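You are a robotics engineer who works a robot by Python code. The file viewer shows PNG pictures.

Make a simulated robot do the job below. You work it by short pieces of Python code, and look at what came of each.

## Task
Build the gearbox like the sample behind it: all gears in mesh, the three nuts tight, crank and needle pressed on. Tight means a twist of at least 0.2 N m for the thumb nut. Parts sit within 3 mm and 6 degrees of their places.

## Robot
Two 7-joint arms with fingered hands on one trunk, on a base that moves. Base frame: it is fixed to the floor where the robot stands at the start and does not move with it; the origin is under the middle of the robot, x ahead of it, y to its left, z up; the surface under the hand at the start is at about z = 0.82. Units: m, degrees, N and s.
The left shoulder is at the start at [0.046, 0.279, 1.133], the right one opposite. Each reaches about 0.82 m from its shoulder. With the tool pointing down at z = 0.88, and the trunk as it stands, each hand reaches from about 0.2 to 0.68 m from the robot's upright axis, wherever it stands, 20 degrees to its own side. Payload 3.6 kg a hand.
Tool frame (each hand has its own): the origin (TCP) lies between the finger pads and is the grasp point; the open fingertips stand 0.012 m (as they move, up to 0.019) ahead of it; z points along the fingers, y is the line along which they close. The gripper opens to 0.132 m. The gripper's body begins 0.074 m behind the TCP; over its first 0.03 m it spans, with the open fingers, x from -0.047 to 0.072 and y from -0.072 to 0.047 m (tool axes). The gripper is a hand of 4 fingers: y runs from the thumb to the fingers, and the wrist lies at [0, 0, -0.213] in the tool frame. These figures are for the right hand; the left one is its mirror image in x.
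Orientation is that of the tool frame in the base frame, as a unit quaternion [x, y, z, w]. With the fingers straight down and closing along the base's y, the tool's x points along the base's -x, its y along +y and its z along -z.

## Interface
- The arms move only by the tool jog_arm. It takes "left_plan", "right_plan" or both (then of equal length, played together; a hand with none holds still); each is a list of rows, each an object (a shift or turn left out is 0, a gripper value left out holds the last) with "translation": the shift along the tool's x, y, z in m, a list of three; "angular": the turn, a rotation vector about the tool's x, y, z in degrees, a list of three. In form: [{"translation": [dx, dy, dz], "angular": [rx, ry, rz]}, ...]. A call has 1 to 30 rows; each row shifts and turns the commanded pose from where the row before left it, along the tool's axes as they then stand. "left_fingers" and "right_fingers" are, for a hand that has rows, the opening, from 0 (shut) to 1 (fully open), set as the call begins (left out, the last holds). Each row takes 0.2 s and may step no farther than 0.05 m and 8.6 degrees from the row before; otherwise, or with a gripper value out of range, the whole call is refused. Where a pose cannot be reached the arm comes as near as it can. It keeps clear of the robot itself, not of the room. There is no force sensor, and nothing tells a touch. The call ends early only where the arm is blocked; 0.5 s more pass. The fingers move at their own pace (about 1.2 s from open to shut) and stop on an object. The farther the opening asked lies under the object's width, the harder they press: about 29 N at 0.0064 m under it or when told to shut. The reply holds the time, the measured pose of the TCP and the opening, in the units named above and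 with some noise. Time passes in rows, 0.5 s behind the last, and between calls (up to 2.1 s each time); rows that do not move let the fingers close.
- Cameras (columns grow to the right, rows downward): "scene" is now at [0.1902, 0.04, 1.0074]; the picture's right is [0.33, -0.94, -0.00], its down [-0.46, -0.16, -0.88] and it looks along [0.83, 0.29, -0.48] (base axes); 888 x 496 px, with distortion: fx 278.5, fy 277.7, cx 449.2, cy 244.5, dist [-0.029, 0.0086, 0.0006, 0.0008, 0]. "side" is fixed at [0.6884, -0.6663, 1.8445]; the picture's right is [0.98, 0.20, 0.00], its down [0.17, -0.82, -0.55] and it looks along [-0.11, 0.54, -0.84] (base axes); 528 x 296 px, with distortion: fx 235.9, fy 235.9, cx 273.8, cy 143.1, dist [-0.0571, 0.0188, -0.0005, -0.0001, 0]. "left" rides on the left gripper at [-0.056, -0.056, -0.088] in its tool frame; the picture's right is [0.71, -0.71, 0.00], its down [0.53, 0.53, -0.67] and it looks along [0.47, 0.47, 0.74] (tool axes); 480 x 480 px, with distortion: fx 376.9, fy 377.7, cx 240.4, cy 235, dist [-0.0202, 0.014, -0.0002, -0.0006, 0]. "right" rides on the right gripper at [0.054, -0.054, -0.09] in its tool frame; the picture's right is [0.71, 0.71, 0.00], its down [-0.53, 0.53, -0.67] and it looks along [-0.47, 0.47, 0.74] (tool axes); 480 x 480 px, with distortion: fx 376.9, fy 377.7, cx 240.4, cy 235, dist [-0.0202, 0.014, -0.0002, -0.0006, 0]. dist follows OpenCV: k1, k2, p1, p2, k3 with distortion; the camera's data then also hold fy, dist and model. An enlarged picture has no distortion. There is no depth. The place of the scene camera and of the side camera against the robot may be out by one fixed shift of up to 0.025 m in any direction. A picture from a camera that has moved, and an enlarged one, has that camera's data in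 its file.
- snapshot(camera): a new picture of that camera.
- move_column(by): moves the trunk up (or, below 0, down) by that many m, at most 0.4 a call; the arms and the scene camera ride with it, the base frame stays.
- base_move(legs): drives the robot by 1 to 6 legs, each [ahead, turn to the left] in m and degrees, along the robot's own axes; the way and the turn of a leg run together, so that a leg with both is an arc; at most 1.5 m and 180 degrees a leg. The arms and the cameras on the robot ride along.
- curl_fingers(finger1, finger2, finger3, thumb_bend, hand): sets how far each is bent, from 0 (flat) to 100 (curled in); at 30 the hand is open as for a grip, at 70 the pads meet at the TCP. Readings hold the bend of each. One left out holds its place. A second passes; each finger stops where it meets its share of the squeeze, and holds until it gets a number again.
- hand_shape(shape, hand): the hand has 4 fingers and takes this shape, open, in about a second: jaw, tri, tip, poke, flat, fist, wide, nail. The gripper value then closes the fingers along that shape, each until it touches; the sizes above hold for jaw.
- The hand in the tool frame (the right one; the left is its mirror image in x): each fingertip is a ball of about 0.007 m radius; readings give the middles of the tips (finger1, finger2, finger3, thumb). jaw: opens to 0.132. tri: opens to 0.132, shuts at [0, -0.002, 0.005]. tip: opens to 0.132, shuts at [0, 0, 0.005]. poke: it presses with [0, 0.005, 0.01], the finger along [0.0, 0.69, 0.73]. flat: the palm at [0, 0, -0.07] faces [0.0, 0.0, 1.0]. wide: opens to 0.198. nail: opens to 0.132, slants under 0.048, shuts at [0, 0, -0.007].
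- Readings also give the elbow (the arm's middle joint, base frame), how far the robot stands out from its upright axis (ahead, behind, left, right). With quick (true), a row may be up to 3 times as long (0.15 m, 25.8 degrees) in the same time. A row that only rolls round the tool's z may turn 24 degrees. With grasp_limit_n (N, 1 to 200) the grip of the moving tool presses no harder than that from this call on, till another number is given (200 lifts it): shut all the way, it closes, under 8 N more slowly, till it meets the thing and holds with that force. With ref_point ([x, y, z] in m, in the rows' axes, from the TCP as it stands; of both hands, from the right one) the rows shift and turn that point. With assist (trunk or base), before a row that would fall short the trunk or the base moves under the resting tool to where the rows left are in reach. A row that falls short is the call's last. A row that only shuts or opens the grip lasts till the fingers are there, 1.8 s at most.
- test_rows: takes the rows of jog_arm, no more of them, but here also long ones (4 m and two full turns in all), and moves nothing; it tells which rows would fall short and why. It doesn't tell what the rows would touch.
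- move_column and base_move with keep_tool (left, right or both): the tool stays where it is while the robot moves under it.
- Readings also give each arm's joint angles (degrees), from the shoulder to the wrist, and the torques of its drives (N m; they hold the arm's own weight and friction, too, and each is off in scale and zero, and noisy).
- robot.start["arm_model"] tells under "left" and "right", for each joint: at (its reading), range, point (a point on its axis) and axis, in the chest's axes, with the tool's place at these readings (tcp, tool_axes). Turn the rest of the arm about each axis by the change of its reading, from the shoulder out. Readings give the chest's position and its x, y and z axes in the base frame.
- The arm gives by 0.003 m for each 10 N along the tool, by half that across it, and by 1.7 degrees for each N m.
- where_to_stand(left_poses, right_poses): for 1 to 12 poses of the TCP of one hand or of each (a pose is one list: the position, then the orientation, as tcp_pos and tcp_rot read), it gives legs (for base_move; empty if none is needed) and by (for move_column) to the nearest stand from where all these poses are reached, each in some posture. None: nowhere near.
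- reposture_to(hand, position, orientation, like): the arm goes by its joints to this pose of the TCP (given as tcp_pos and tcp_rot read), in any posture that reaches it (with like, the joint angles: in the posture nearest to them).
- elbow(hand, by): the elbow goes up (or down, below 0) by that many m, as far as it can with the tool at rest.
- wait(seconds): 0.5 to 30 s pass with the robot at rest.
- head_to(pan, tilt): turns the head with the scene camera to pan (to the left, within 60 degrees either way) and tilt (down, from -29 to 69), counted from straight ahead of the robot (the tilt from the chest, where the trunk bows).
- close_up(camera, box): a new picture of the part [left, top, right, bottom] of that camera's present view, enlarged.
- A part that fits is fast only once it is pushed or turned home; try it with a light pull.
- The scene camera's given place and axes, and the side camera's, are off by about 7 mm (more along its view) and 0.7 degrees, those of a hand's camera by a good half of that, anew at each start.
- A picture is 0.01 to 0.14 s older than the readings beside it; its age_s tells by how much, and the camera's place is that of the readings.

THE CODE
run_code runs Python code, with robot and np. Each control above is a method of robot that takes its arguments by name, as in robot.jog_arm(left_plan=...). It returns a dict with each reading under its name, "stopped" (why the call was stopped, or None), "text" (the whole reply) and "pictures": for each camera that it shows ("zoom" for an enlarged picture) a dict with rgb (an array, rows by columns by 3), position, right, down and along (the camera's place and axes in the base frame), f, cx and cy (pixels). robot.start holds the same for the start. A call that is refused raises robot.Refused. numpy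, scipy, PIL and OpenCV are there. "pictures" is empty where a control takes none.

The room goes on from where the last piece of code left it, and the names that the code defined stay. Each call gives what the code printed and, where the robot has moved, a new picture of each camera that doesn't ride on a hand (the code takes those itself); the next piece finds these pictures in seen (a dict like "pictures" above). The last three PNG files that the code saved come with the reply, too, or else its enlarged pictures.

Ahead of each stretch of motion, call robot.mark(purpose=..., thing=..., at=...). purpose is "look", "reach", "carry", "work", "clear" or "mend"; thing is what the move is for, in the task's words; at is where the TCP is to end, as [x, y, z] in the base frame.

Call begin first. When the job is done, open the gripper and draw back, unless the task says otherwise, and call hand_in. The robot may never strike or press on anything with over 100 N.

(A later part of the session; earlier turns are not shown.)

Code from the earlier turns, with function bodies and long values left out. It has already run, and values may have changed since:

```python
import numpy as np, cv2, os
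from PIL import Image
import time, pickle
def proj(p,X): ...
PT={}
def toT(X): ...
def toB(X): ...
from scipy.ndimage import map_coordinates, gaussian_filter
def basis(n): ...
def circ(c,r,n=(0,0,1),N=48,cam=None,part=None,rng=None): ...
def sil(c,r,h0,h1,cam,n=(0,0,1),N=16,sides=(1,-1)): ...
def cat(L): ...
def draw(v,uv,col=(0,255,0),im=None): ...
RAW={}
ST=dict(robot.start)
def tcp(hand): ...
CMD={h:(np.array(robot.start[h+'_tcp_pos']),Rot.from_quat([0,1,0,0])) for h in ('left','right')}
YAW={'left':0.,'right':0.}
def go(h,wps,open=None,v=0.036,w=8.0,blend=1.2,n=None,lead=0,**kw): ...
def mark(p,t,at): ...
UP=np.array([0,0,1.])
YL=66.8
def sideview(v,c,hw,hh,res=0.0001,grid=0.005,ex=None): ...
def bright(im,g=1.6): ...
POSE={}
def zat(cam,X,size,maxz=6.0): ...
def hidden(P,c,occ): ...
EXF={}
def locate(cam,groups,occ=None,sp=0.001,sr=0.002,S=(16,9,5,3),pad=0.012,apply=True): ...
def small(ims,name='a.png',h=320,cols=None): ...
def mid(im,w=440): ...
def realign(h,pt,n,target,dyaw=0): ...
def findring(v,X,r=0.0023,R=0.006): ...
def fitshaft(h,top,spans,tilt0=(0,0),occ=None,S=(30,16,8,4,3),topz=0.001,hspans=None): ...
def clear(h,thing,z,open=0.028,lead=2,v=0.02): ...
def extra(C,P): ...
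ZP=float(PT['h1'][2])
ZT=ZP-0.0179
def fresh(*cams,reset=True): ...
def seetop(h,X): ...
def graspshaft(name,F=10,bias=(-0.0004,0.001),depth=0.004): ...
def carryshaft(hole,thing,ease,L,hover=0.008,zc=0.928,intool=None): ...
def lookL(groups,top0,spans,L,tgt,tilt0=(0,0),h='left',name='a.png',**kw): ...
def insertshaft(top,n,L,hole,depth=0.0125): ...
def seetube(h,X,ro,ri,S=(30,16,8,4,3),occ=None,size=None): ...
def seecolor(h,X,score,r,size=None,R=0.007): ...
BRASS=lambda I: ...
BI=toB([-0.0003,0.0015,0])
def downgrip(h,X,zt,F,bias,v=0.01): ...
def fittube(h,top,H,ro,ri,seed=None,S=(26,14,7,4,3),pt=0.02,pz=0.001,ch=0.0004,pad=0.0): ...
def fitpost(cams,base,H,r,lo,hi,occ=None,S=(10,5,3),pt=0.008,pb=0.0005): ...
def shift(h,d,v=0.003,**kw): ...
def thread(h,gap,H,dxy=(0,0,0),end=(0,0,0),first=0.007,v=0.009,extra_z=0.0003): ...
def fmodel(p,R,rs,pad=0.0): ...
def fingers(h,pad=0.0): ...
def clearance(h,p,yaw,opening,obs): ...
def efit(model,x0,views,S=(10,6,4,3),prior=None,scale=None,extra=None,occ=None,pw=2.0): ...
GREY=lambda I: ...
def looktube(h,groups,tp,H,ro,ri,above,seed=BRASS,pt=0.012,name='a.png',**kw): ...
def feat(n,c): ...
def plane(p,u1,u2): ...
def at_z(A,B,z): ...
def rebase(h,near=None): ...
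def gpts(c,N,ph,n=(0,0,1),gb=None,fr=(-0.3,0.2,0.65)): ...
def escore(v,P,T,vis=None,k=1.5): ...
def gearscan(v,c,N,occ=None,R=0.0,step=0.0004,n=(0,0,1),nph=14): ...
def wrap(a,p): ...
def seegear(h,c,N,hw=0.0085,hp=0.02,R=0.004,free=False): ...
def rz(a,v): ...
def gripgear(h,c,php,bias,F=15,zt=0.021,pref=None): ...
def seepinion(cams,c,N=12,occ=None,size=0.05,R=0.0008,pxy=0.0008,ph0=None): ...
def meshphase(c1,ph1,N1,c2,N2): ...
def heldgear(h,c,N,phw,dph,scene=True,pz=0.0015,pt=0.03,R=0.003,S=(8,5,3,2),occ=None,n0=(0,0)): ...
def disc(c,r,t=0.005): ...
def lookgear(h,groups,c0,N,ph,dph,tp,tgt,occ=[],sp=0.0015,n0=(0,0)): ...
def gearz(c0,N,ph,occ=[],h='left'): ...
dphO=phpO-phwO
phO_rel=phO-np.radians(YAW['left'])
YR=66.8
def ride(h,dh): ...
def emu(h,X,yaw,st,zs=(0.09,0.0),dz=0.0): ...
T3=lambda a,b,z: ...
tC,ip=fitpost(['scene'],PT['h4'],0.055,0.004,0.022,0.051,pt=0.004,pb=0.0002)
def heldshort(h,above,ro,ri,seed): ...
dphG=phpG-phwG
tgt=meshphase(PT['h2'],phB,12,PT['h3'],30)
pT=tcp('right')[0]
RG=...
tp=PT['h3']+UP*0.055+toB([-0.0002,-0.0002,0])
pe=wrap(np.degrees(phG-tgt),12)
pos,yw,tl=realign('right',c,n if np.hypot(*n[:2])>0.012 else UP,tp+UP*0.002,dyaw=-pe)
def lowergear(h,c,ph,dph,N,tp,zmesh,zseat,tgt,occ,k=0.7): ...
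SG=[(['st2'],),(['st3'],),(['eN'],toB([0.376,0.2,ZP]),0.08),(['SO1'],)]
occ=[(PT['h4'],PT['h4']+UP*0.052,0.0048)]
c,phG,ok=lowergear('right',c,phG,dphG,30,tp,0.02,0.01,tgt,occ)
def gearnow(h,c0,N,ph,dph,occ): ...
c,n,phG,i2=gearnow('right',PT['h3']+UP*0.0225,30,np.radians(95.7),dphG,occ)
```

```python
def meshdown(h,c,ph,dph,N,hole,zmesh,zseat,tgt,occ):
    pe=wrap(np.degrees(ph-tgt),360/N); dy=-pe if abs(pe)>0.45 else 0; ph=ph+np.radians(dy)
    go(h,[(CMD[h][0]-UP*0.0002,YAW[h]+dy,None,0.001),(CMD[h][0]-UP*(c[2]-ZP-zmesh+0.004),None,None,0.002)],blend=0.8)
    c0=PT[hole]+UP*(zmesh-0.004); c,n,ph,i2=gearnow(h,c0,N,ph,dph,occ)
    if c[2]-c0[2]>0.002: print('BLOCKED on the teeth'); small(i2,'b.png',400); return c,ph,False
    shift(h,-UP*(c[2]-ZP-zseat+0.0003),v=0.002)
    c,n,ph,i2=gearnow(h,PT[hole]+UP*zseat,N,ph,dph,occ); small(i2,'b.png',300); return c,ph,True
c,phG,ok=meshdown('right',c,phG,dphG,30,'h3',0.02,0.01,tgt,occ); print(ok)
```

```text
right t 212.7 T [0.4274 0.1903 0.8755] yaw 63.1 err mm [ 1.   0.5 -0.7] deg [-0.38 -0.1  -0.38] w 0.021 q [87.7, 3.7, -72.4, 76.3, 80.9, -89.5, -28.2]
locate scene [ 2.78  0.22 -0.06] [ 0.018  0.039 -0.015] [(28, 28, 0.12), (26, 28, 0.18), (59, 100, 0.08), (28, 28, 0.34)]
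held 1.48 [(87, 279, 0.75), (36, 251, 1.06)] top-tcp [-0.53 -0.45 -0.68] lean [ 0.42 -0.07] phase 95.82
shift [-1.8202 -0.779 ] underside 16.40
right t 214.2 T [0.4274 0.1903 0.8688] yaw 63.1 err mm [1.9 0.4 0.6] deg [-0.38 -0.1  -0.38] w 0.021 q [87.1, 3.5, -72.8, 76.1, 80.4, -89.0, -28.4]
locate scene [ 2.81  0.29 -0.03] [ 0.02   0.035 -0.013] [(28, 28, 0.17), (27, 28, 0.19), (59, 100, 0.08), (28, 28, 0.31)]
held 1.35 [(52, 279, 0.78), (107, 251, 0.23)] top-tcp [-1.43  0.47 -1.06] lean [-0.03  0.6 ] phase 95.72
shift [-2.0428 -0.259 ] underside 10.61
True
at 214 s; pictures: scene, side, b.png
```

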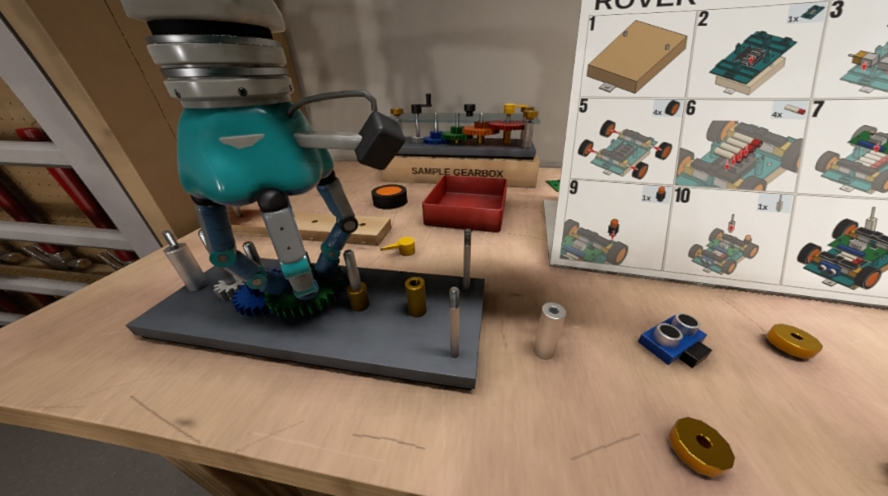

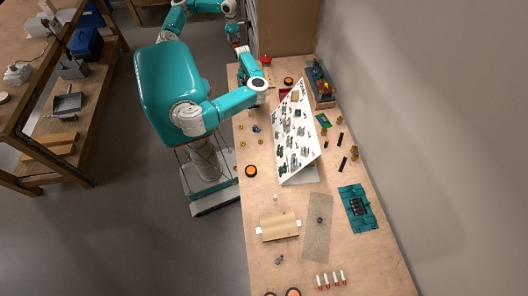

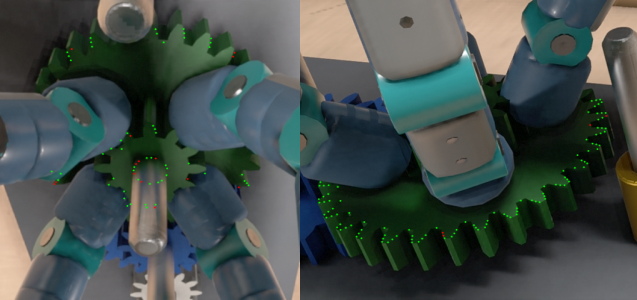

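```python
clear('right','green gear',0.925,open=0.04,v=0.02)
fresh('right'); vA=zat('right',PT['h3']+UP*0.02,0.09)
mark('reach','silver sleeve',[*PT['so2'][:2],ZT+0.041])
hp=PT['so2']+toB([0.002,0.001,0])
go('right',[(toB([0.43,0.1,0.945]),YR-10,(0,0),0.034),(toB([0.46,-0.1,0.96]),YR-40,None,0.036),(toB([0.465,-0.30,0.96]),YR-70,None,0.036),([*(hp+toB([0,0.02,0]))[:2],0.94],YR-90,None,0.034),([*hp[:2],ZT+0.076],None,None,0.02)],open=0.032)
fresh('right','scene'); X0=PT['so2'].copy(); X1=seecolor('right',X0,GREY,0.008); X,q,im=seetube('right',X1,0.0078,0.0033,S=(10,5,3)); print(toT(X-X0)*1000,q,toT(X-tcp('right')[0])*1000)
locate('scene',SG,sp=0.004,sr=0.004,S=(40,25,12,6,3),pad=0.02)
cG,phGp,i1=seepinion(['scene'],PT['h3']+UP*0.03,occ=[(PT['h3']+UP*0.034,PT['h3']+UP*0.052,0.0045)],R=0.0004)
cG2,phGw,i1b=seepinion(['scene'],PT['h3']+UP*0.018,N=30,size=0.06,occ=disc(PT['h3']+UP*0.025,0.015)+[(PT['h3']+UP*0.034,PT['h3']+UP*0.052,0.0045),(PT['h4'],PT['h4']+UP*0.052,0.006)],ph0=phG)
print(np.degrees(wrap(phGw+dphG-phGp,np.pi/6)))
small([bright(vA['rgb']),im]+i1b,'a.png',340)
```

```text
right t 222.1 T [ 0.4679 -0.5043  0.8958] yaw -23.2 err mm [-1.7 -0.8  1.1] deg [-0.2   0.16  0.02] w 0.0317 q [42.1, 124.4, -71.9, 117.0, 109.1, -54.8, -29.2]
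[-2.1133  0.3904  0.    ] [(43, 72, 1.07)] [ -2.2219  -0.5427 -33.0741]
locate scene [2.88 0.18 0.03] [ 0.025  0.071 -0.014] [(28, 28, 0.11), (28, 28, 0.26), (59, 100, 0.07), (28, 28, 0.25)]
ring 2.11 [(63, 84, 0.45)] phase 17.73 dz 0.08
ring 0 [(177, 210, 0.47)] phase 95.77 dz 0.65
0.10145339866775051
at 222 s; pictures: scene, side, a.png
```

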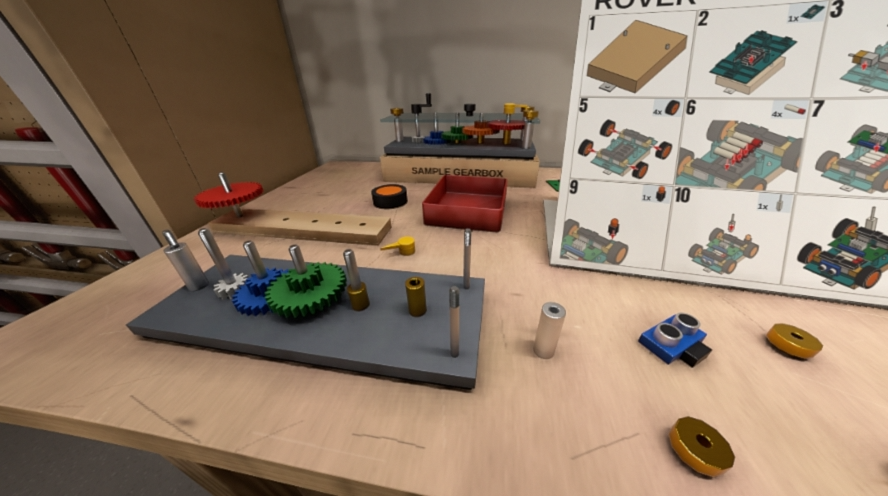

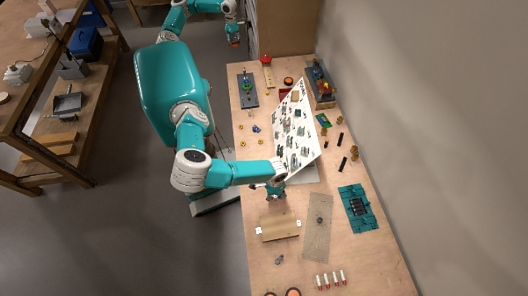

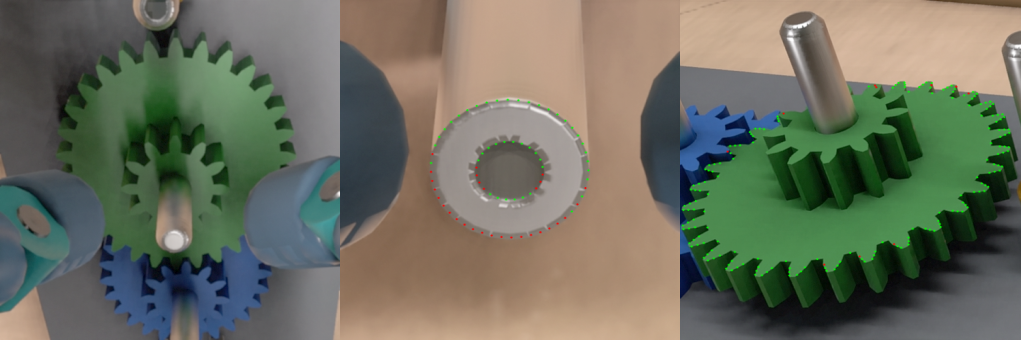

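```python
downgrip('right',X,ZT+0.041,10,np.zeros(3)); zg2=tcp('right')[0][2]-ZT
mark('carry','orange gear',PT['h4']+UP*0.042)
phO=phO_rel+np.radians(YAW['left']); tgt=meshphase(PT['h3'],phGp,12,PT['h4'],34); yw=YL+wrap(YAW['left']+np.degrees(tgt-phO)-YL,360/34); print('yaw',yw)
phO=phO+np.radians(yw-YAW['left']); hp=PT['h4']-toB([0,0.0005,0])
go('left',[(toB([0.425,0.20,0.962]),yw,(0,0),0.034),([*hp[:2],0.945],None,None,0.016),([*hp[:2],ZP+0.062+0.022],None,None,0.008)])
tp=tC.copy(); pT=tcp('left')[0]
EXF['Lt']=lambda c: cat([circ(spLt,0.0074,N=40)])
LG=[(['st3'],),(['eR'],toB([0.44,0.0417,ZP]),0.06),(['eN'],toB([0.376,0.05,ZP]),0.06),(['Gw'],)]
EXF['Gw']=lambda c: gpts(PT['h3']+UP*0.0186,30,phGw)
fresh('left'); Image.fromarray(bright(RAW['left']['rgb'])).save('a.png')
c,n,phO,il=lookgear('left',LG,pT-UP*0.022,34,phO,dphO,tp,tgt,occ=disc(PT['h3']+UP*0.025,0.015),sp=0.002); small(il,'c.png',200)
```

```text
right t 225.4 T [ 0.4656 -0.5048  0.8598] yaw -23.2 err mm [-2.2 -0.7  3.1] deg [-0.31  0.18  0.02] w 0.0109 q [39.4, 120.8, -74.1, 116.5, 105.2, -50.0, -26.9]
[[0.0106, 0.0001, 0.0055], [-0.0003, 0.0128, 0.005], [-0.0121, 0.0003, 0.005], [-0.0003, -0.0107, 0.0049]]
yaw 71.53460775222904
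left t 229.5 T [0.428  0.1434 0.9217] yaw 71.5 err mm [-1.3 -0.6 -1.1] deg [ 0.    0.   -0.34] w 0.0208 q [79.5, 32.9, -65.1, 111.1, -94.9, 97.1, 37.4]
locate scene [ 2.63  0.18 -0.07] [ 0.026  0.027 -0.023] [(28, 28, 0.11), (28, 28, 0.28), (59, 100, 0.05), (28, 28, 0.27)]
locate left [ 0.11 -0.96  1.08] [-0.042  0.     0.03 ] [(25, 28, 0.21), (16, 30, 0.1), (0, 100, None), (108, 210, 0.45)]
held 1.4 [(81, 308, 0.9), (76, 284, 0.73)] top-tcp [-1.36 -0.41 -1.39] lean [-0.59  0.35] phase 11.69
bottom-target [-2.45 -1.3   6.52] phase error -0.92
at 229 s; pictures: scene, side, a.png, b.png, c.png
```

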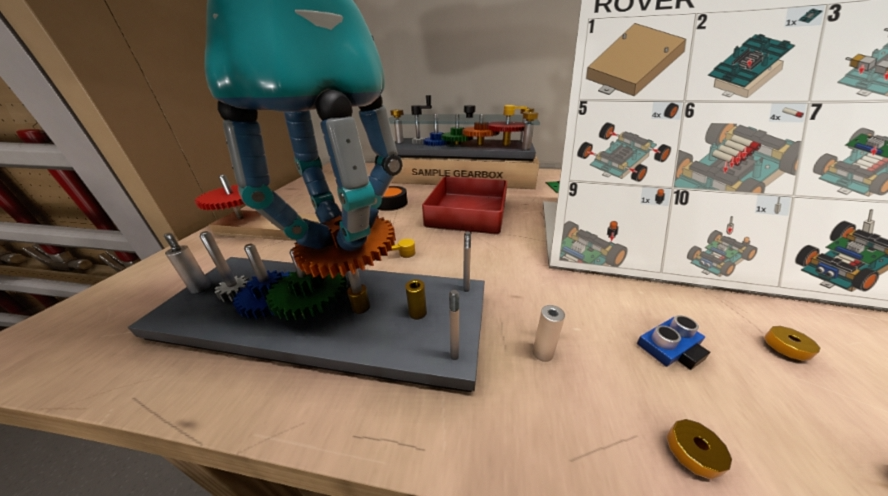

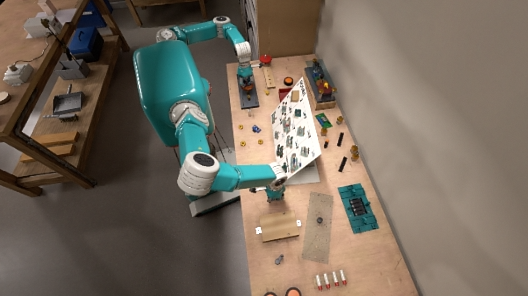

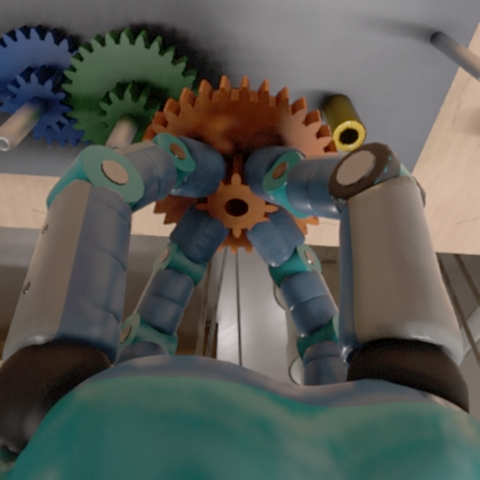

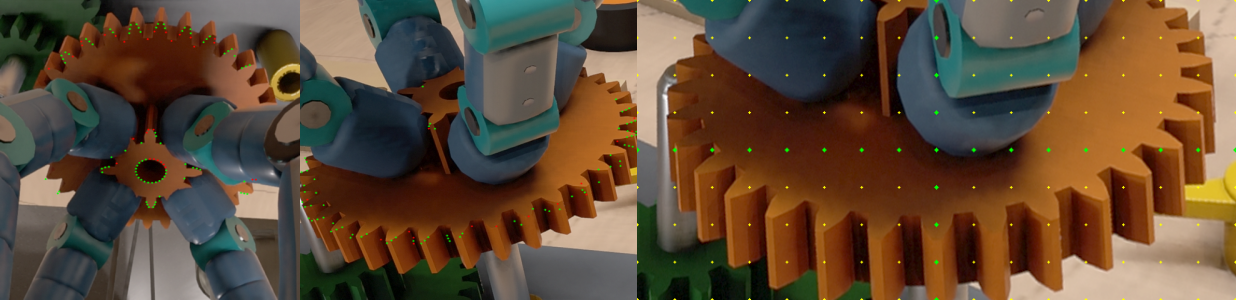

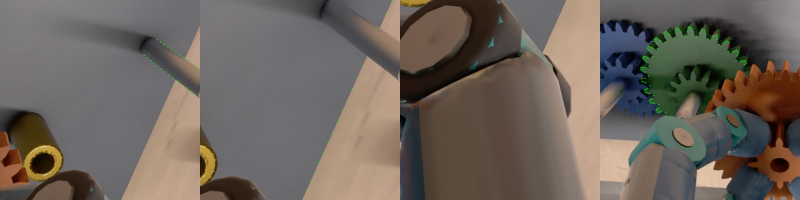

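```python
src=open('lib17.py').read().replace("    def model(x,i,v):\n        n=np.array([x[4],x[5],1])","""    if scene:
        d=top-v['position']; d/=abs(d[2]); vs=views[1]; e=vs['position']-top; e[2]=0; e/=np.linalg.norm(e); ex=np.cross(e,UP); best=(-1,)
        for dp in (-0.014,0,0.014):
            P,T=gpts(top-UP*0.012,N,phw+dp); k=((P-top)@e>-0.003)&~hidden(P,vs['position'],F)
            for s in np.arange(-0.003,0.0031,0.0003):
                for l in np.arange(-0.0009,0.001,0.0003):
                    sc_=escore(vs,P[k]+d*s+ex*l,T[k])
                    if sc_>best[0]: best=(sc_,d*s+ex*l,dp)
        top=top+best[1]; phw=phw+best[2]
    def model(x,i,v):
        n=np.array([x[4],x[5],1])""").replace("0.002*(N+2)*0.75+0.01","0.002*(N+2)*0.85+0.018"); open('lib17.py','w').write(src); exec(src)
c,n,phO,i2=heldgear('left',c,34,phO+0.008,dphO); pe=wrap(np.degrees(phO-tgt),360/34); print(toT(c-tp)*1000,pe); small(i2,'a.png',380)
```

```text
held 1.47 [(105, 307, 0.56), (78, 284, 0.94)] top-tcp [-1.06 -0.29 -0.93] lean [-1.53  0.83] phase 11.78
[-1.8211 -1.3503  6.9865] -0.8280519438332794
at 229 s; pictures: a.png
```

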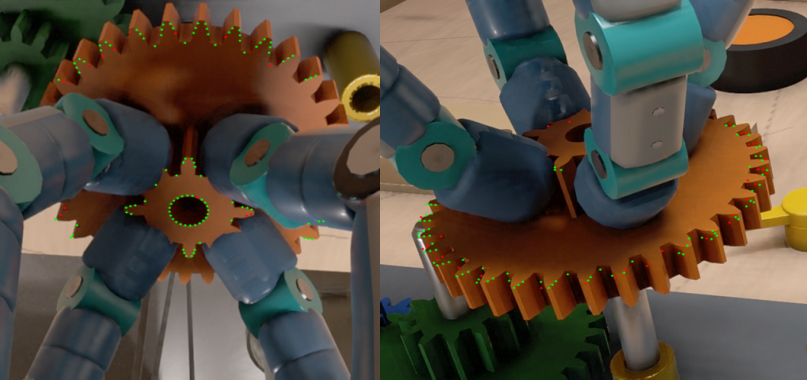

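```python
vs=zat('scene',c+UP*0.008,0.06); im=bright(vs['rgb'],1.4)
im=draw(vs,proj(vs,gpts(c+n*0.008,34,phO,n,fr=(-0.3,0.2,0.65,0.95))[0]),im=im)
P=gpts(c,34,phO,n,fr=(0.95,))[0]; im=draw(vs,proj(vs,P),(0,255,255),im=im)
Image.fromarray(cv2.resize(im,None,fx=1.5,fy=1.5,interpolation=cv2.INTER_CUBIC)).save('a.png'); print(ST['left_fingertips'])
```

```text
[[-0.0152, 0.0007, 0.0036], [0.0002, 0.0124, 0.0043], [0.0153, 0.0, 0.0037], [0.0, -0.0142, 0.0035]]
at 229 s; pictures: a.png
```

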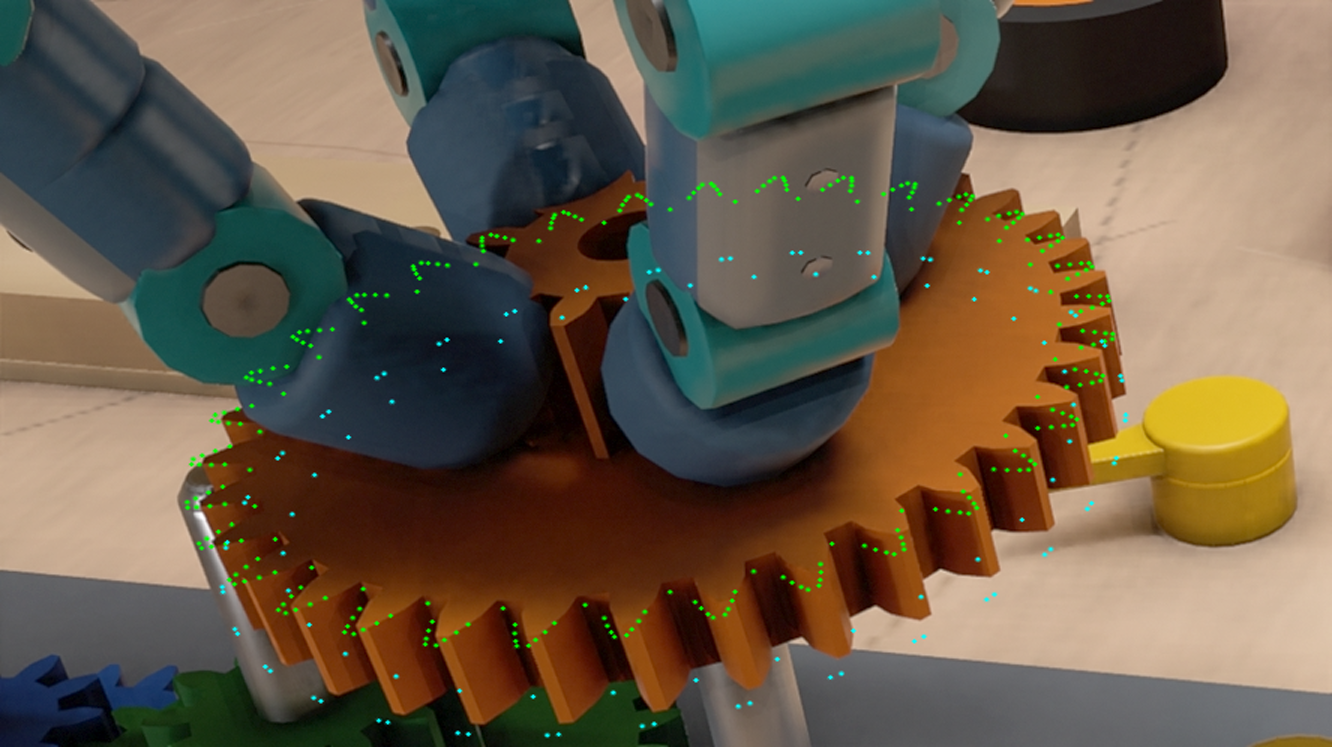

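```python
src='''
from scipy.optimize import differential_evolution
def gradmap(v,s):
    F=gaussian_filter(np.sqrt(v['rgb'].astype(np.float32)+12)*16,(s,s,0)); gy,gx=np.gradient(F,axis=(0,1))
    return np.stack([(gx*gx).sum(2),(gx*gy).sum(2),(gy*gy).sum(2)])
def oscore(v,J,P,T):
    uv=proj(v,P); t=proj(v,P+1e-4*T)-uv; t/=np.linalg.norm(t,axis=1)[:,None]; a,b=t[:,1],-t[:,0]
    j=[map_coordinates(J[k],[uv[:,1],uv[:,0]],order=1,mode='constant') for k in range(3)]
    return (np.maximum(j[0]*a*a+2*j[1]*a*b+j[2]*b*b,0)**0.25).mean()
def heldgear2(h,c,N,phw,dph,occ=None,box=(0.003,0.003,0.003,0.04,0.07),pin=True,hw=0.0083):
    F=fingers(h,0.0005)+(occ or []); top=c+UP*0.02; R=0.001*(N+2)
    views=[zat(h,c+UP*0.013,2*R+0.012),zat('scene',c+UP*0.008,2*R*0.85+0.018)]
    def allp(x,i):
        n=np.array([x[4],x[5],1]); n/=np.linalg.norm(n); t=top+x[:3]; L=[gpts(t-n*(0.02-hw),N,phw+x[3],n)]
        if pin: L.append(gpts(t,12,phw+x[3]+dph,n))
        if i==0 and pin: L.append(circ(t,0.00412,n,N=24))
        if i==1:
            e1,e2,_=basis(n); a=phw+x[3]+2*np.pi*np.arange(N)/N
            for f in (0.3,0.7): L.append((t-n*(0.02-hw*f)+R*(np.outer(np.cos(a),e1)+np.outer(np.sin(a),e2)),np.tile(n,(N,1))))
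        return cat(L)
    K=[]
    for i,v in enumerate(views):
        P,_=allp(np.zeros(6),i); d=v['position']-top; d[2]=0; d/=np.linalg.norm(d); rel=P-top
        k=~hidden(P,v['position'],F)&((rel[:,2]>-0.003)|(rel@d>-0.1*R)|((np.abs(rel@np.cross(d,UP))>0.018)&(rel[:,2]>-0.0125)))
        if i==1: k[-2*N:]=False
        K.append(k)
    J=[gradmap(v,2.0) for v in views]
    def f(x):
        s=0
        for i,v in enumerate(views):
            P,T=allp(x,i); s+=oscore(v,J[i],P[K[i]],T[K[i]])
        return -s
    b=[(-box[0],box[0]),(-box[1],box[1]),(-box[2],box[2]),(-box[3],box[3]),(-box[4],box[4]),(-box[4],box[4])]
    x0=differential_evolution(f,b,popsize=12,maxiter=45,seed=1,tol=1e-4,polish=False).x
    def model(x,i,v):
        P,T=allp(x,i); return P[K[i]],T[K[i]]
    x,q,ims=efit(model,x0,views,S=(4,3,2),prior=[.002]*3+[.05,.03,.03],scale=[1e-3]*3+[.03,.02,.02])
    n=np.array([x[4],x[5],1]); n/=np.linalg.norm(n); t=top+x[:3]
    print('held2',q,'top-tcp',(toT(t-tcp(h)[0])*1000).round(2),'lean',np.degrees(toT(n))[:2].round(2),'phase %.2f'%np.degrees(phw+x[3]))
    return t-n*0.02,n,phw+x[3],[mid(i,600) for i in ims]
'''
open('lib18.py','w').write(src); exec(src); t0=time.time()
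c,n,phO,i2=heldgear2('left',c,34,phO,dphO); pe=wrap(np.degrees(phO-tgt),360/34); print(toT(c-tp)*1000,pe,time.time()-t0); small(i2,'a.png',480)
```

```text
held2 [(126, 145, 0.59), (137, 156, 0.33)] top-tcp [-0.57 -0.18 -0.33] lean [-2.91  2.11] phase 12.12
[-0.8523 -1.689   7.6187] -0.4880035564508267 15.17741322517395
at 229 s; pictures: a.png
```

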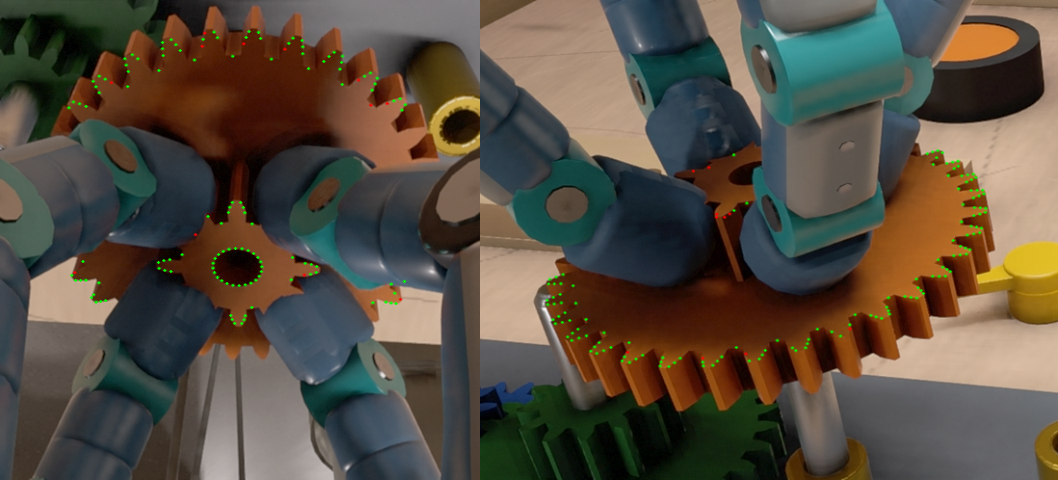

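```python
pos,yw,tl=realign('left',c,n,tp+UP*0.0022,dyaw=-pe); go('left',[(pos,yw,tl,0.003)])
def lookgear(h,groups,c0,N,ph,dph,tp,tgt,occ=[],sp=0.0015,**kw):
    fresh('scene',h); F=fingers(h); G=disc(c0+UP*0.004,0.001*(N+3))
    locate('scene',SG,sp=0.003,sr=0.003,S=(40,25,12,6,3),pad=0.02,occ=F+G)
    if groups: locate(h,groups,occ=F+G+occ,sp=sp,sr=0.0015,S=(30,16,8,5,3))
    c,n,ph,i2=heldgear2(h,c0,N,ph,dph,**kw)
    print('bottom-target',(toT(c-tp)*1000).round(2),'phase error %.2f'%wrap(np.degrees(ph-tgt),360/N)); small(i2,'b.png',300)
    return c,n,ph
LG=[(['st3'],),(['eR'],toB([0.44,0.0417,ZP]),0.06),(['Gw'],)]
c,n,phO=lookgear('left',LG,tp+UP*0.0022,34,phO-np.radians(pe),dphO,tp,tgt,occ=disc(PT['h3']+UP*0.025,0.015),sp=0.002,box=(0.003,0.003,0.003,0.03,0.03))
```

```text
left t 230.6 T [0.4299 0.1443 0.9163] yaw 72.0 err mm [-2.6 -1.1 -1.2] deg [ 0.2   0.12 -0.35] w 0.0208 q [80.2, 31.2, -66.2, 107.4, -93.2, 98.9, 36.5]
locate scene [ 2.58  0.39 -0.1 ] [ 0.016  0.022 -0.014] [(28, 28, 0.11), (28, 28, 0.23), (59, 100, 0.05), (27, 28, 0.22)]
locate left [ 1.29 -0.39  1.31] [-0.034 -0.009  0.013] [(14, 28, 0.19), (14, 30, 0.05), (107, 210, 0.32)]
held2 [(133, 152, 0.66), (146, 157, 0.39)] top-tcp [ 1.42 -0.13 -0.19] lean [-0.08 -0.06] phase 12.76
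bottom-target [0.65 0.1  2.22] phase error 0.16
at 231 s; pictures: scene, side, b.png
```

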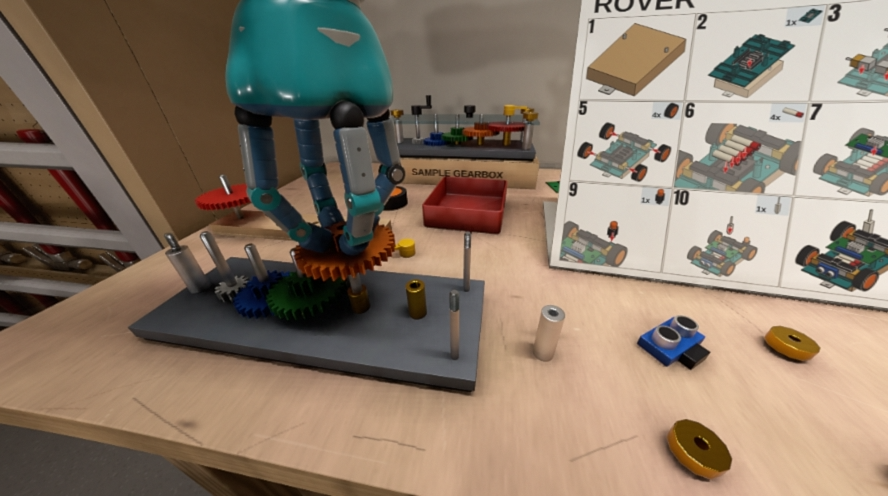

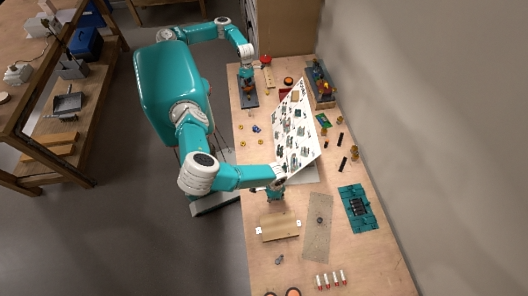

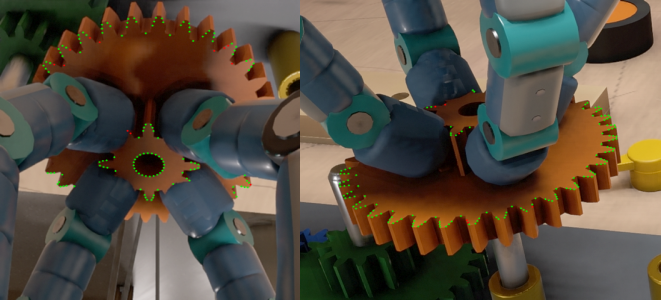

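```python
def lowergear(h,c,ph,dph,N,hole,tp,zmesh,zseat,tgt,occ,k=0.7):
    d=(tp-c)*[k,k,0]; gap=c[2]-tp[2]; p0=CMD[h][0]+d
    go(h,[(p0-UP*0.0003,None,None,0.001),(p0-UP*(gap+0.007),None,None,0.002)],blend=0.8)
    c,n,ph,i2=gearnow(h,tp-UP*0.007,N,ph,dph,occ)
    if c[2]-(tp[2]-0.007)>0.0025: print('BLOCKED on the shaft'); small(i2,'a.png',400); return c,ph,False
    c0=PT[hole]+UP*(zmesh+0.0025); shift(h,UP*(c0[2]-c[2]),v=0.007)
    c,n,ph,i2=gearnow(h,c0,N,ph,dph,occ); pe=wrap(np.degrees(ph-tgt),360/N); print('phase error %.2f'%pe); small(i2,'a.png',300)
    if abs(pe)>1.5: return c,ph,False
    return meshdown(h,c,ph,dph,N,hole,zmesh,zseat,tgt,occ)
c,phO,ok=lowergear('left',c,phO,dphO,34,'h4',tp,0.03,0.0203,tgt,[(PT['st2']-UP*0.06,PT['st2'],0.0035)]); print(ok)
```

```text
left t 232.5 T [0.4295 0.1443 0.9071] yaw 72.0 err mm [-2.2 -0.8  0.4] deg [ 0.2   0.12 -0.35] w 0.0208 q [79.3, 31.1, -67.0, 107.5, -94.3, 98.2, 36.5]
locate scene [ 2.66  0.26 -0.1 ] [ 0.021  0.03  -0.018] [(28, 28, 0.17), (28, 28, 0.25), (59, 100, 0.04), (28, 28, 0.25)]
held 1.84 [(80, 308, 0.85), (131, 284, 0.54)] top-tcp [ 0.72  0.24 -1.3 ] lean [-0.14  0.24] phase 12.15
shift [-0.259   2.0428] underside 48.48
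left t 233.8 T [0.4295 0.1443 0.8911] yaw 72.0 err mm [-2.4 -0.5 -1.3] deg [ 0.2   0.12 -0.35] w 0.0208 q [77.9, 30.7, -68.4, 107.2, -96.2, 96.8, 36.1]
locate scene [ 2.7   0.33 -0.05] [ 0.022  0.032 -0.016] [(28, 28, 0.11), (28, 28, 0.24), (59, 100, 0.04), (28, 28, 0.24)]
held 1.63 [(71, 308, 0.95), (143, 284, 0.52)] top-tcp [ 0.75 -0.16  0.59] lean [-0.32  0.38] phase 12.09
shift [-0.5564  1.3001] underside 32.67
phase error -0.52
left t 235.3 T [0.4295 0.1443 0.8844] yaw 72.5 err mm [-1.9 -1.7 -1.2] deg [ 0.19  0.12 -0.3 ] w 0.0208 q [77.4, 30.3, -68.9, 106.8, -96.9, 96.4, 36.5]
locate scene [ 2.66  0.2  -0.08] [ 0.021  0.031 -0.018] [(28, 28, 0.11), (28, 28, 0.18), (59, 100, 0.04), (28, 28, 0.24)]
held 1.49 [(107, 308, 0.73), (132, 284, 0.45)] top-tcp [1.04 0.47 0.19] lean [-0.19 -0.23] phase 13.42
shift [0.26   0.1113] underside 25.66
left t 236.8 T [0.4295 0.1443 0.8788] yaw 72.5 err mm [-1.3 -1.9  0.3] deg [ 0.21  0.28 -0.3 ] w 0.0208 q [77.0, 30.2, -69.4, 106.5, -97.5, 95.9, 36.1]
locate scene [ 2.8   0.13 -0.08] [ 0.032  0.039 -0.011] [(28, 28, 0.09), (28, 28, 0.31), (59, 100, 0.04), (28, 28, 0.24)]
held 1.58 [(106, 308, 0.71), (148, 284, 0.4)] top-tcp [ 0.88  0.82 -0.81] lean [-0.01 -0.12] phase 13.35
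shift [0.9288 0.7052] underside 20.57
True
at 237 s; pictures: scene, side, a.png, b.png
```

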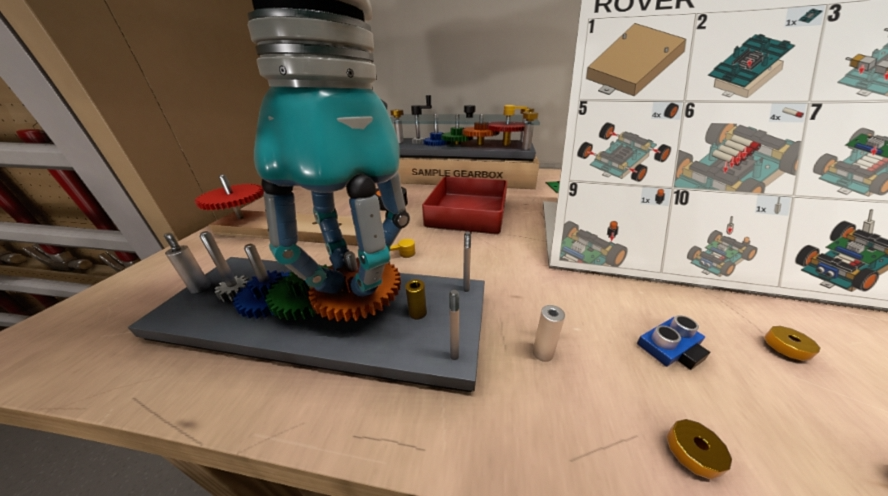

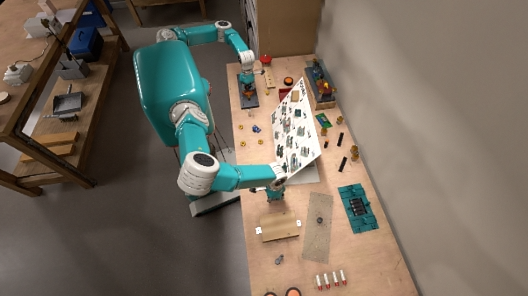

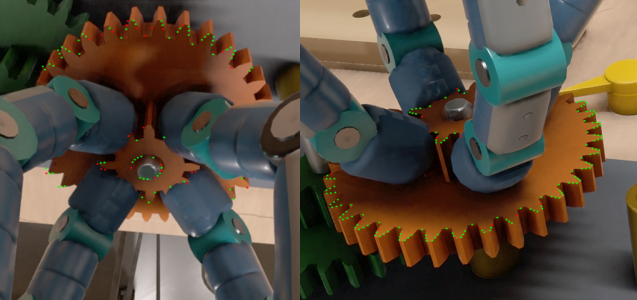

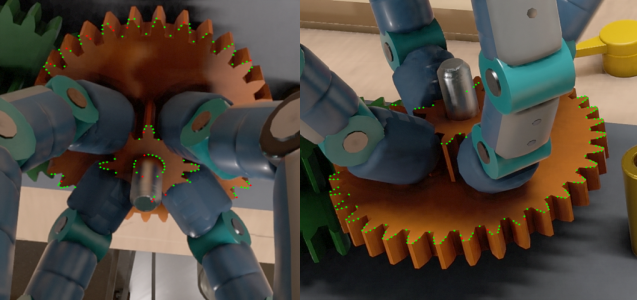

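```python
clear('left','orange gear',0.925,open=0.04,v=0.02)
fresh('left','scene'); F=fingers('left'); locate('scene',SG,sp=0.004,sr=0.004,S=(40,25,12,6,3),pad=0.02,occ=F)
locate('left',LG,occ=F+disc(PT['h4']+UP*0.024,0.037)+disc(PT['h3']+UP*0.025,0.015),sp=0.002,sr=0.0015,S=(30,16,8,5,3))
c0=PT['h5']+UP*0.03+toB([0.0015,0.0007,0]); vv=[zat('scene',c0-UP*0.01,0.05),zat('left',c0-UP*0.008,0.04)]
x,q,ims=efit(lambda x,i,v:cat([circ(c0+[x[0],x[1],x[2]-0.0002],0.0074,cam=v,part='far'),sil(c0+[x[0],x[1],0],0.0075,-0.002,-0.028,v),circ(c0+[x[0],x[1],x[2]-0.0003],0.0043)]),[0,0,0],vv,S=(14,8,4,3),prior=[.003,.003,.0005],occ=F+disc(PT['h4']+UP*0.024,0.037))
spLt=c0+x; print('spL',toT(spLt-PT['h5'])*1000,q); ia=[mid(i) for i in ims]
mark('reach','shaft with the red gear',PT['shR']-UP*0.004)
hp=PT['shR']-BI
go('left',[(toB([0.45,0.19,0.94]),YL,(0,0),0.034),([*hp[:2],0.94],None,None,0.034),(hp+UP*0.028,None,None,0.015)],open=0.028)
mark('carry','silver sleeve',PT['st3']+UP*(-0.06+0.041))
p0=CMD['right'][0].copy(); hp=PT['st3']-toB([0.001,0,0])
go('right',[(p0+UP*0.012,None,None,0.008),(p0+UP*0.085,None,None,0.028),(toB([0.465,-0.30,0.975]),YR-70,None,0.036),(toB([0.465,-0.1,0.975]),YR-35,None,0.036),([*hp[:2],0.962],YR,None,0.03),([*hp[:2],ZP+0.066+0.042],None,None,0.007)])
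SG=[(['st2'],),(['st3'],),(['eN'],toB([0.376,0.2,ZP]),0.08),(['SO1'],),(['eR'],toB([0.41,0.0417,ZP]),0.06)]
def looktube(h,groups,tp,H,ro,ri,above,seed=BRASS,pt=0.02,name='a.png',occ=[],**kw):
    fresh(h,'scene'); F=fingers(h); locate('scene',SG,sp=0.004,sr=0.003,S=(40,25,12,6,3),pad=0.02,occ=F+[(above,above-UP*H,ro+0.0005)]); il=locate(h,groups,occ=F+[(above,above-UP*H,ro+0.0005)]+occ,sp=0.0015,sr=0.0015,S=(30,16,8,5,3))
    bot,n,it=fittube(h,above,H,ro,ri,seed=seed,pt=pt,S=(40,26,14,7,4,3),**kw); print('bottom-target',(toT(bot-tp)*1000).round(2))
    vs=zat('scene',tp+UP*0.008,0.045); small(it+[bright(sideview(vs,tp+UP*0.005,0.018,0.018,0.0001))],name,300)
    return bot,n,il
RG3=[(['st3'],),(['eF'],toB([0.48,0.065,ZP]),0.06),(['eR'],toB([0.45,0.0417,ZP]),0.06)]
tp=PT['st3'].copy(); bot,n,il=looktube('right',RG3,tp,0.044,0.008,0.0033,tcp('right')[0]+UP*0.002,seed=GREY,name='b.png'); small(ia+il,'a.png',220)
```

```text
locate scene [ 2.72  0.15 -0.08] [ 0.024  0.041 -0.016] [(28, 28, 0.09), (28, 28, 0.26), (59, 100, 0.05), (28, 28, 0.23)]
locate left [ 1.03 -0.38  0.51] [-0.026 -0.012  0.018] [(22, 28, 0.2), (9, 30, 0.14), (81, 210, 0.4)]
spL [ 1.7739  0.7314 29.5914] [(88, 104, 0.41), (0, 104, None)]
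left t 242.0 T [0.5759 0.3989 0.9272] yaw 66.8 err mm [-1.  -1.7 -0.2] deg [ 0.03  0.16 -0.21] w 0.0279 q [78.2, 47.2, -62.9, 68.7, -94.9, 93.8, -22.9]
right t 247.8 T [0.4625 0.0576 0.9457] yaw 66.8 err mm [ 0.4  1.2 -0.4] deg [-0.03 -0.16 -0.37] w 0.0106 q [86.1, 29.3, -65.1, 104.0, 89.1, -97.3, -29.5]
locate scene [ 2.95  0.17 -0.28] [0.049 0.044 0.011] [(28, 28, 0.12), (26, 28, 0.26), (59, 100, 0.07), (28, 28, 0.31), (23, 30, 0.26)]
locate right [0.91 0.84 0.22] [ 0.009 -0.025  0.024] [(28, 28, 0.1), (19, 100, 0.21), (17, 30, 0.25)]
tube [(36, 72, 0.76)] [(85, 180, 0.75), (17, 156, 0.68)] top-tcp [-1.54 -0.92  3.19] lean [-1.97 -2.49]
bottom-target [-0.16  1.97  6.94]
at 248 s; pictures: scene, side, b.png, a.png
```

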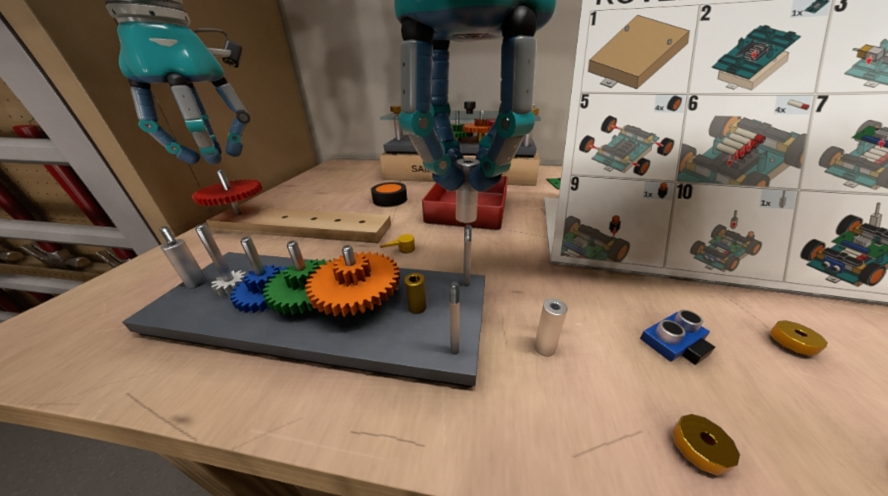

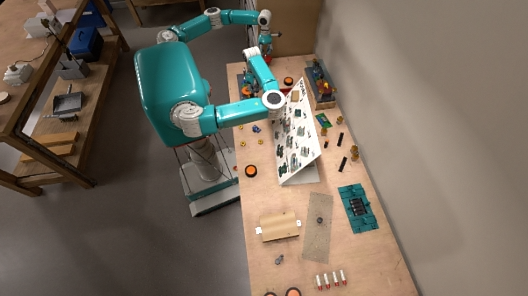

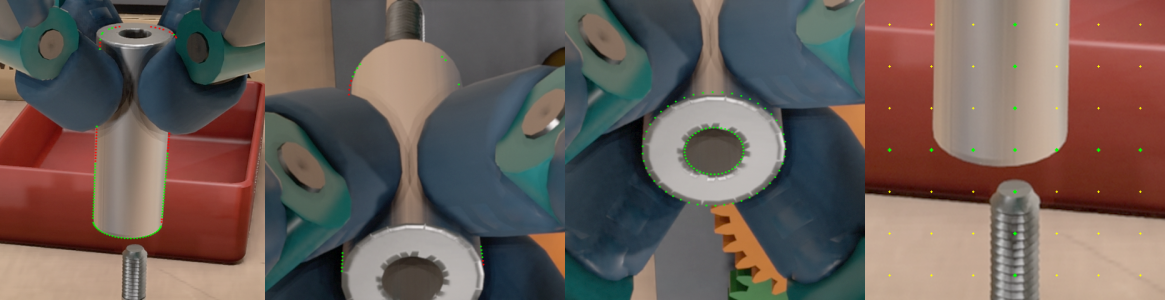

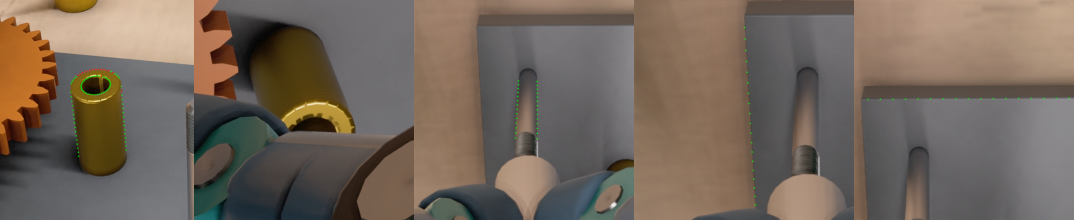

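```python
n=toB([np.radians(-1.7),np.radians(-1.3),1]); n/=np.linalg.norm(n)
pos,yw,tl=realign('right',tp+toB([-0.0001,0.0018,0.0066]),n,tp+UP*0.002); go('right',[(pos,yw,tl,0.003)])
bot,n,il=looktube('right',RG3,tp,0.044,0.008,0.0033,tp+UP*0.046,seed=GREY,name='b.png')
```

```text
right t 249.1 T [0.4639 0.0567 0.9411] yaw 66.8 err mm [-0.   1.6 -0.2] deg [ 0.06 -0.07 -0.37] w 0.0105 q [85.6, 28.7, -65.4, 102.0, 90.2, -97.7, -30.9]
locate scene [ 2.97  0.09 -0.32] [0.053 0.039 0.018] [(28, 28, 0.1), (26, 28, 0.24), (59, 100, 0.06), (28, 28, 0.28), (23, 30, 0.27)]
locate right [1.52 0.55 1.05] [ 0.016 -0.059  0.001] [(24, 28, 0.38), (17, 100, 0.74), (17, 30, 0.25)]
tube [(41, 72, 0.81)] [(108, 180, 0.39), (30, 156, 1.22)] top-tcp [-0.53 -0.16  2.75] lean [0.8  0.94]
bottom-target [-0.26 -0.3   2.04]
at 249 s; pictures: scene, side, b.png
```

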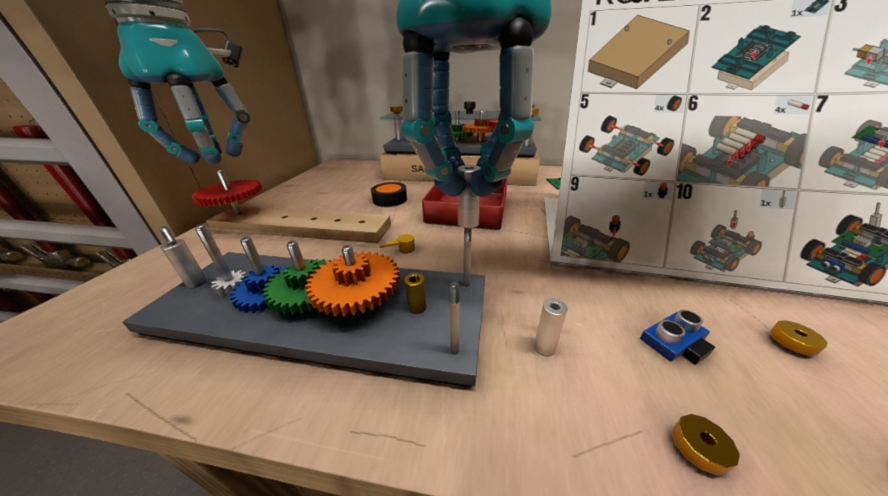

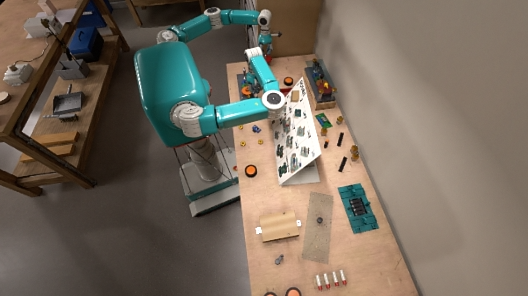

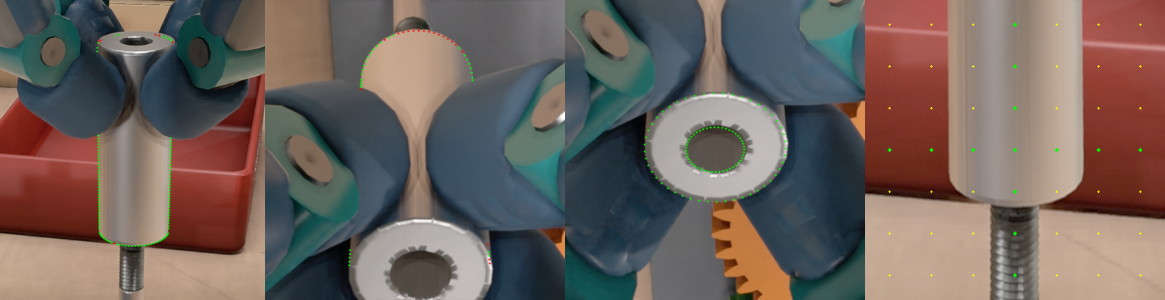

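```python
def rimz(c,ro,occ,lo=-0.003,hi=0.009):
    fresh('scene'); locate('scene',SG,sp=0.004,sr=0.003,S=(40,25,12,6,3),pad=0.02,occ=occ+[(c,c+UP*0.044,ro+0.0005)]); v=zat('scene',c+UP*0.005,0.04)
    zs=np.arange(lo,hi,0.0002); s=[escore(v,*circ(c+UP*(z+0.0002),ro,N=64,cam=v,part='near',rng=70)) for z in zs]; z=zs[int(np.argmax(s))]
    print('rim %.1f mm over expected'%(z*1000)); return z,draw(v,proj(v,circ(c+UP*z,ro,N=64,cam=v,part='near')[0]),im=bright(v['rgb']))
def threadtube(h,bot,tp,H,ro,k=0.7):
    p0=CMD[h][0]+(tp-bot)*[k,k,0]; gap=bot[2]-tp[2]
    go(h,[(p0-UP*0.0003,None,None,0.001),(p0-UP*(gap+0.007),None,None,0.002)],blend=0.8)
    z,im=rimz(tp-UP*0.007,ro,fingers(h))
    if z>0.003: print('BLOCKED'); small([im],'a.png',300); return False
    pe=CMD[h][0]-UP*(H-0.007+z+0.0004); go(h,[(pe+UP*0.006,None,None,0.009),(pe,None,None,0.003)])
    z,im2=rimz(tp-UP*H,ro,fingers(h)); small([mid(im),mid(im2)],'a.png',220); return z<0.002
ok=threadtube('right',bot,tp,0.06,0.008)
if ok:
    clear('right','silver sleeve',0.925,open=0.03,v=0.022)
    mark('reach','silver sleeve',[*PT['so1'][:2],ZT+0.041]); hp=PT['so1']-toB([0.0005,0.001,0])
    go('right',[([*hp[:2],0.925],YR,(0,0),0.025),([*hp[:2],ZT+0.076],None,None,0.015)],open=0.032)
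    fresh('right'); X0=np.array([*PT['so1'][:2],ZT+0.044]); X1=seecolor('right',X0,GREY,0.008); X,q,im=seetube('right',X1,0.0078,0.0033,S=(10,5,3)); print(toT(X-X0)*1000,q,toT(X-tcp('right')[0])*1000)
    small([im],'b.png',240)
```

```text
right t 251.0 T [0.464  0.0569 0.9321] yaw 66.8 err mm [-0.   1.4  1.4] deg [ 0.06 -0.07 -0.37] w 0.0102 q [84.8, 28.6, -66.0, 102.0, 89.2, -97.1, -31.1]
locate scene [ 2.96  0.11 -0.3 ] [0.05  0.041 0.017] [(28, 28, 0.09), (24, 28, 0.2), (59, 100, 0.06), (28, 28, 0.32), (23, 30, 0.26)]
rim 0.8 mm over expected
right t 253.5 T [0.464  0.0569 0.8779] yaw 66.8 err mm [-0.6  0.5  0.9] deg [ 0.06 -0.07 -0.37] w 0.0105 q [80.0, 27.2, -70.1, 101.5, 83.4, -93.1, -31.8]
locate scene [ 2.81  0.18 -0.  ] [ 0.018  0.051 -0.015] [(28, 28, 0.11), (0, 28, None), (59, 100, 0.08), (28, 28, 0.33), (22, 30, 0.33)]
rim 0.4 mm over expected
right t 257.8 T [ 0.4182 -0.0093  0.8958] yaw 66.8 err mm [-0.9 -0.9  2.1] deg [-0.32  0.07 -0.37] w 0.0313 q [77.2, 37.2, -67.6, 123.3, 84.1, -95.2, -20.7]
[-1.9611 -2.4444  0.    ] [(64, 72, 0.39)] [ -0.3051  -0.9027 -34.0741]
at 258 s; pictures: scene, side, a.png, b.png
```

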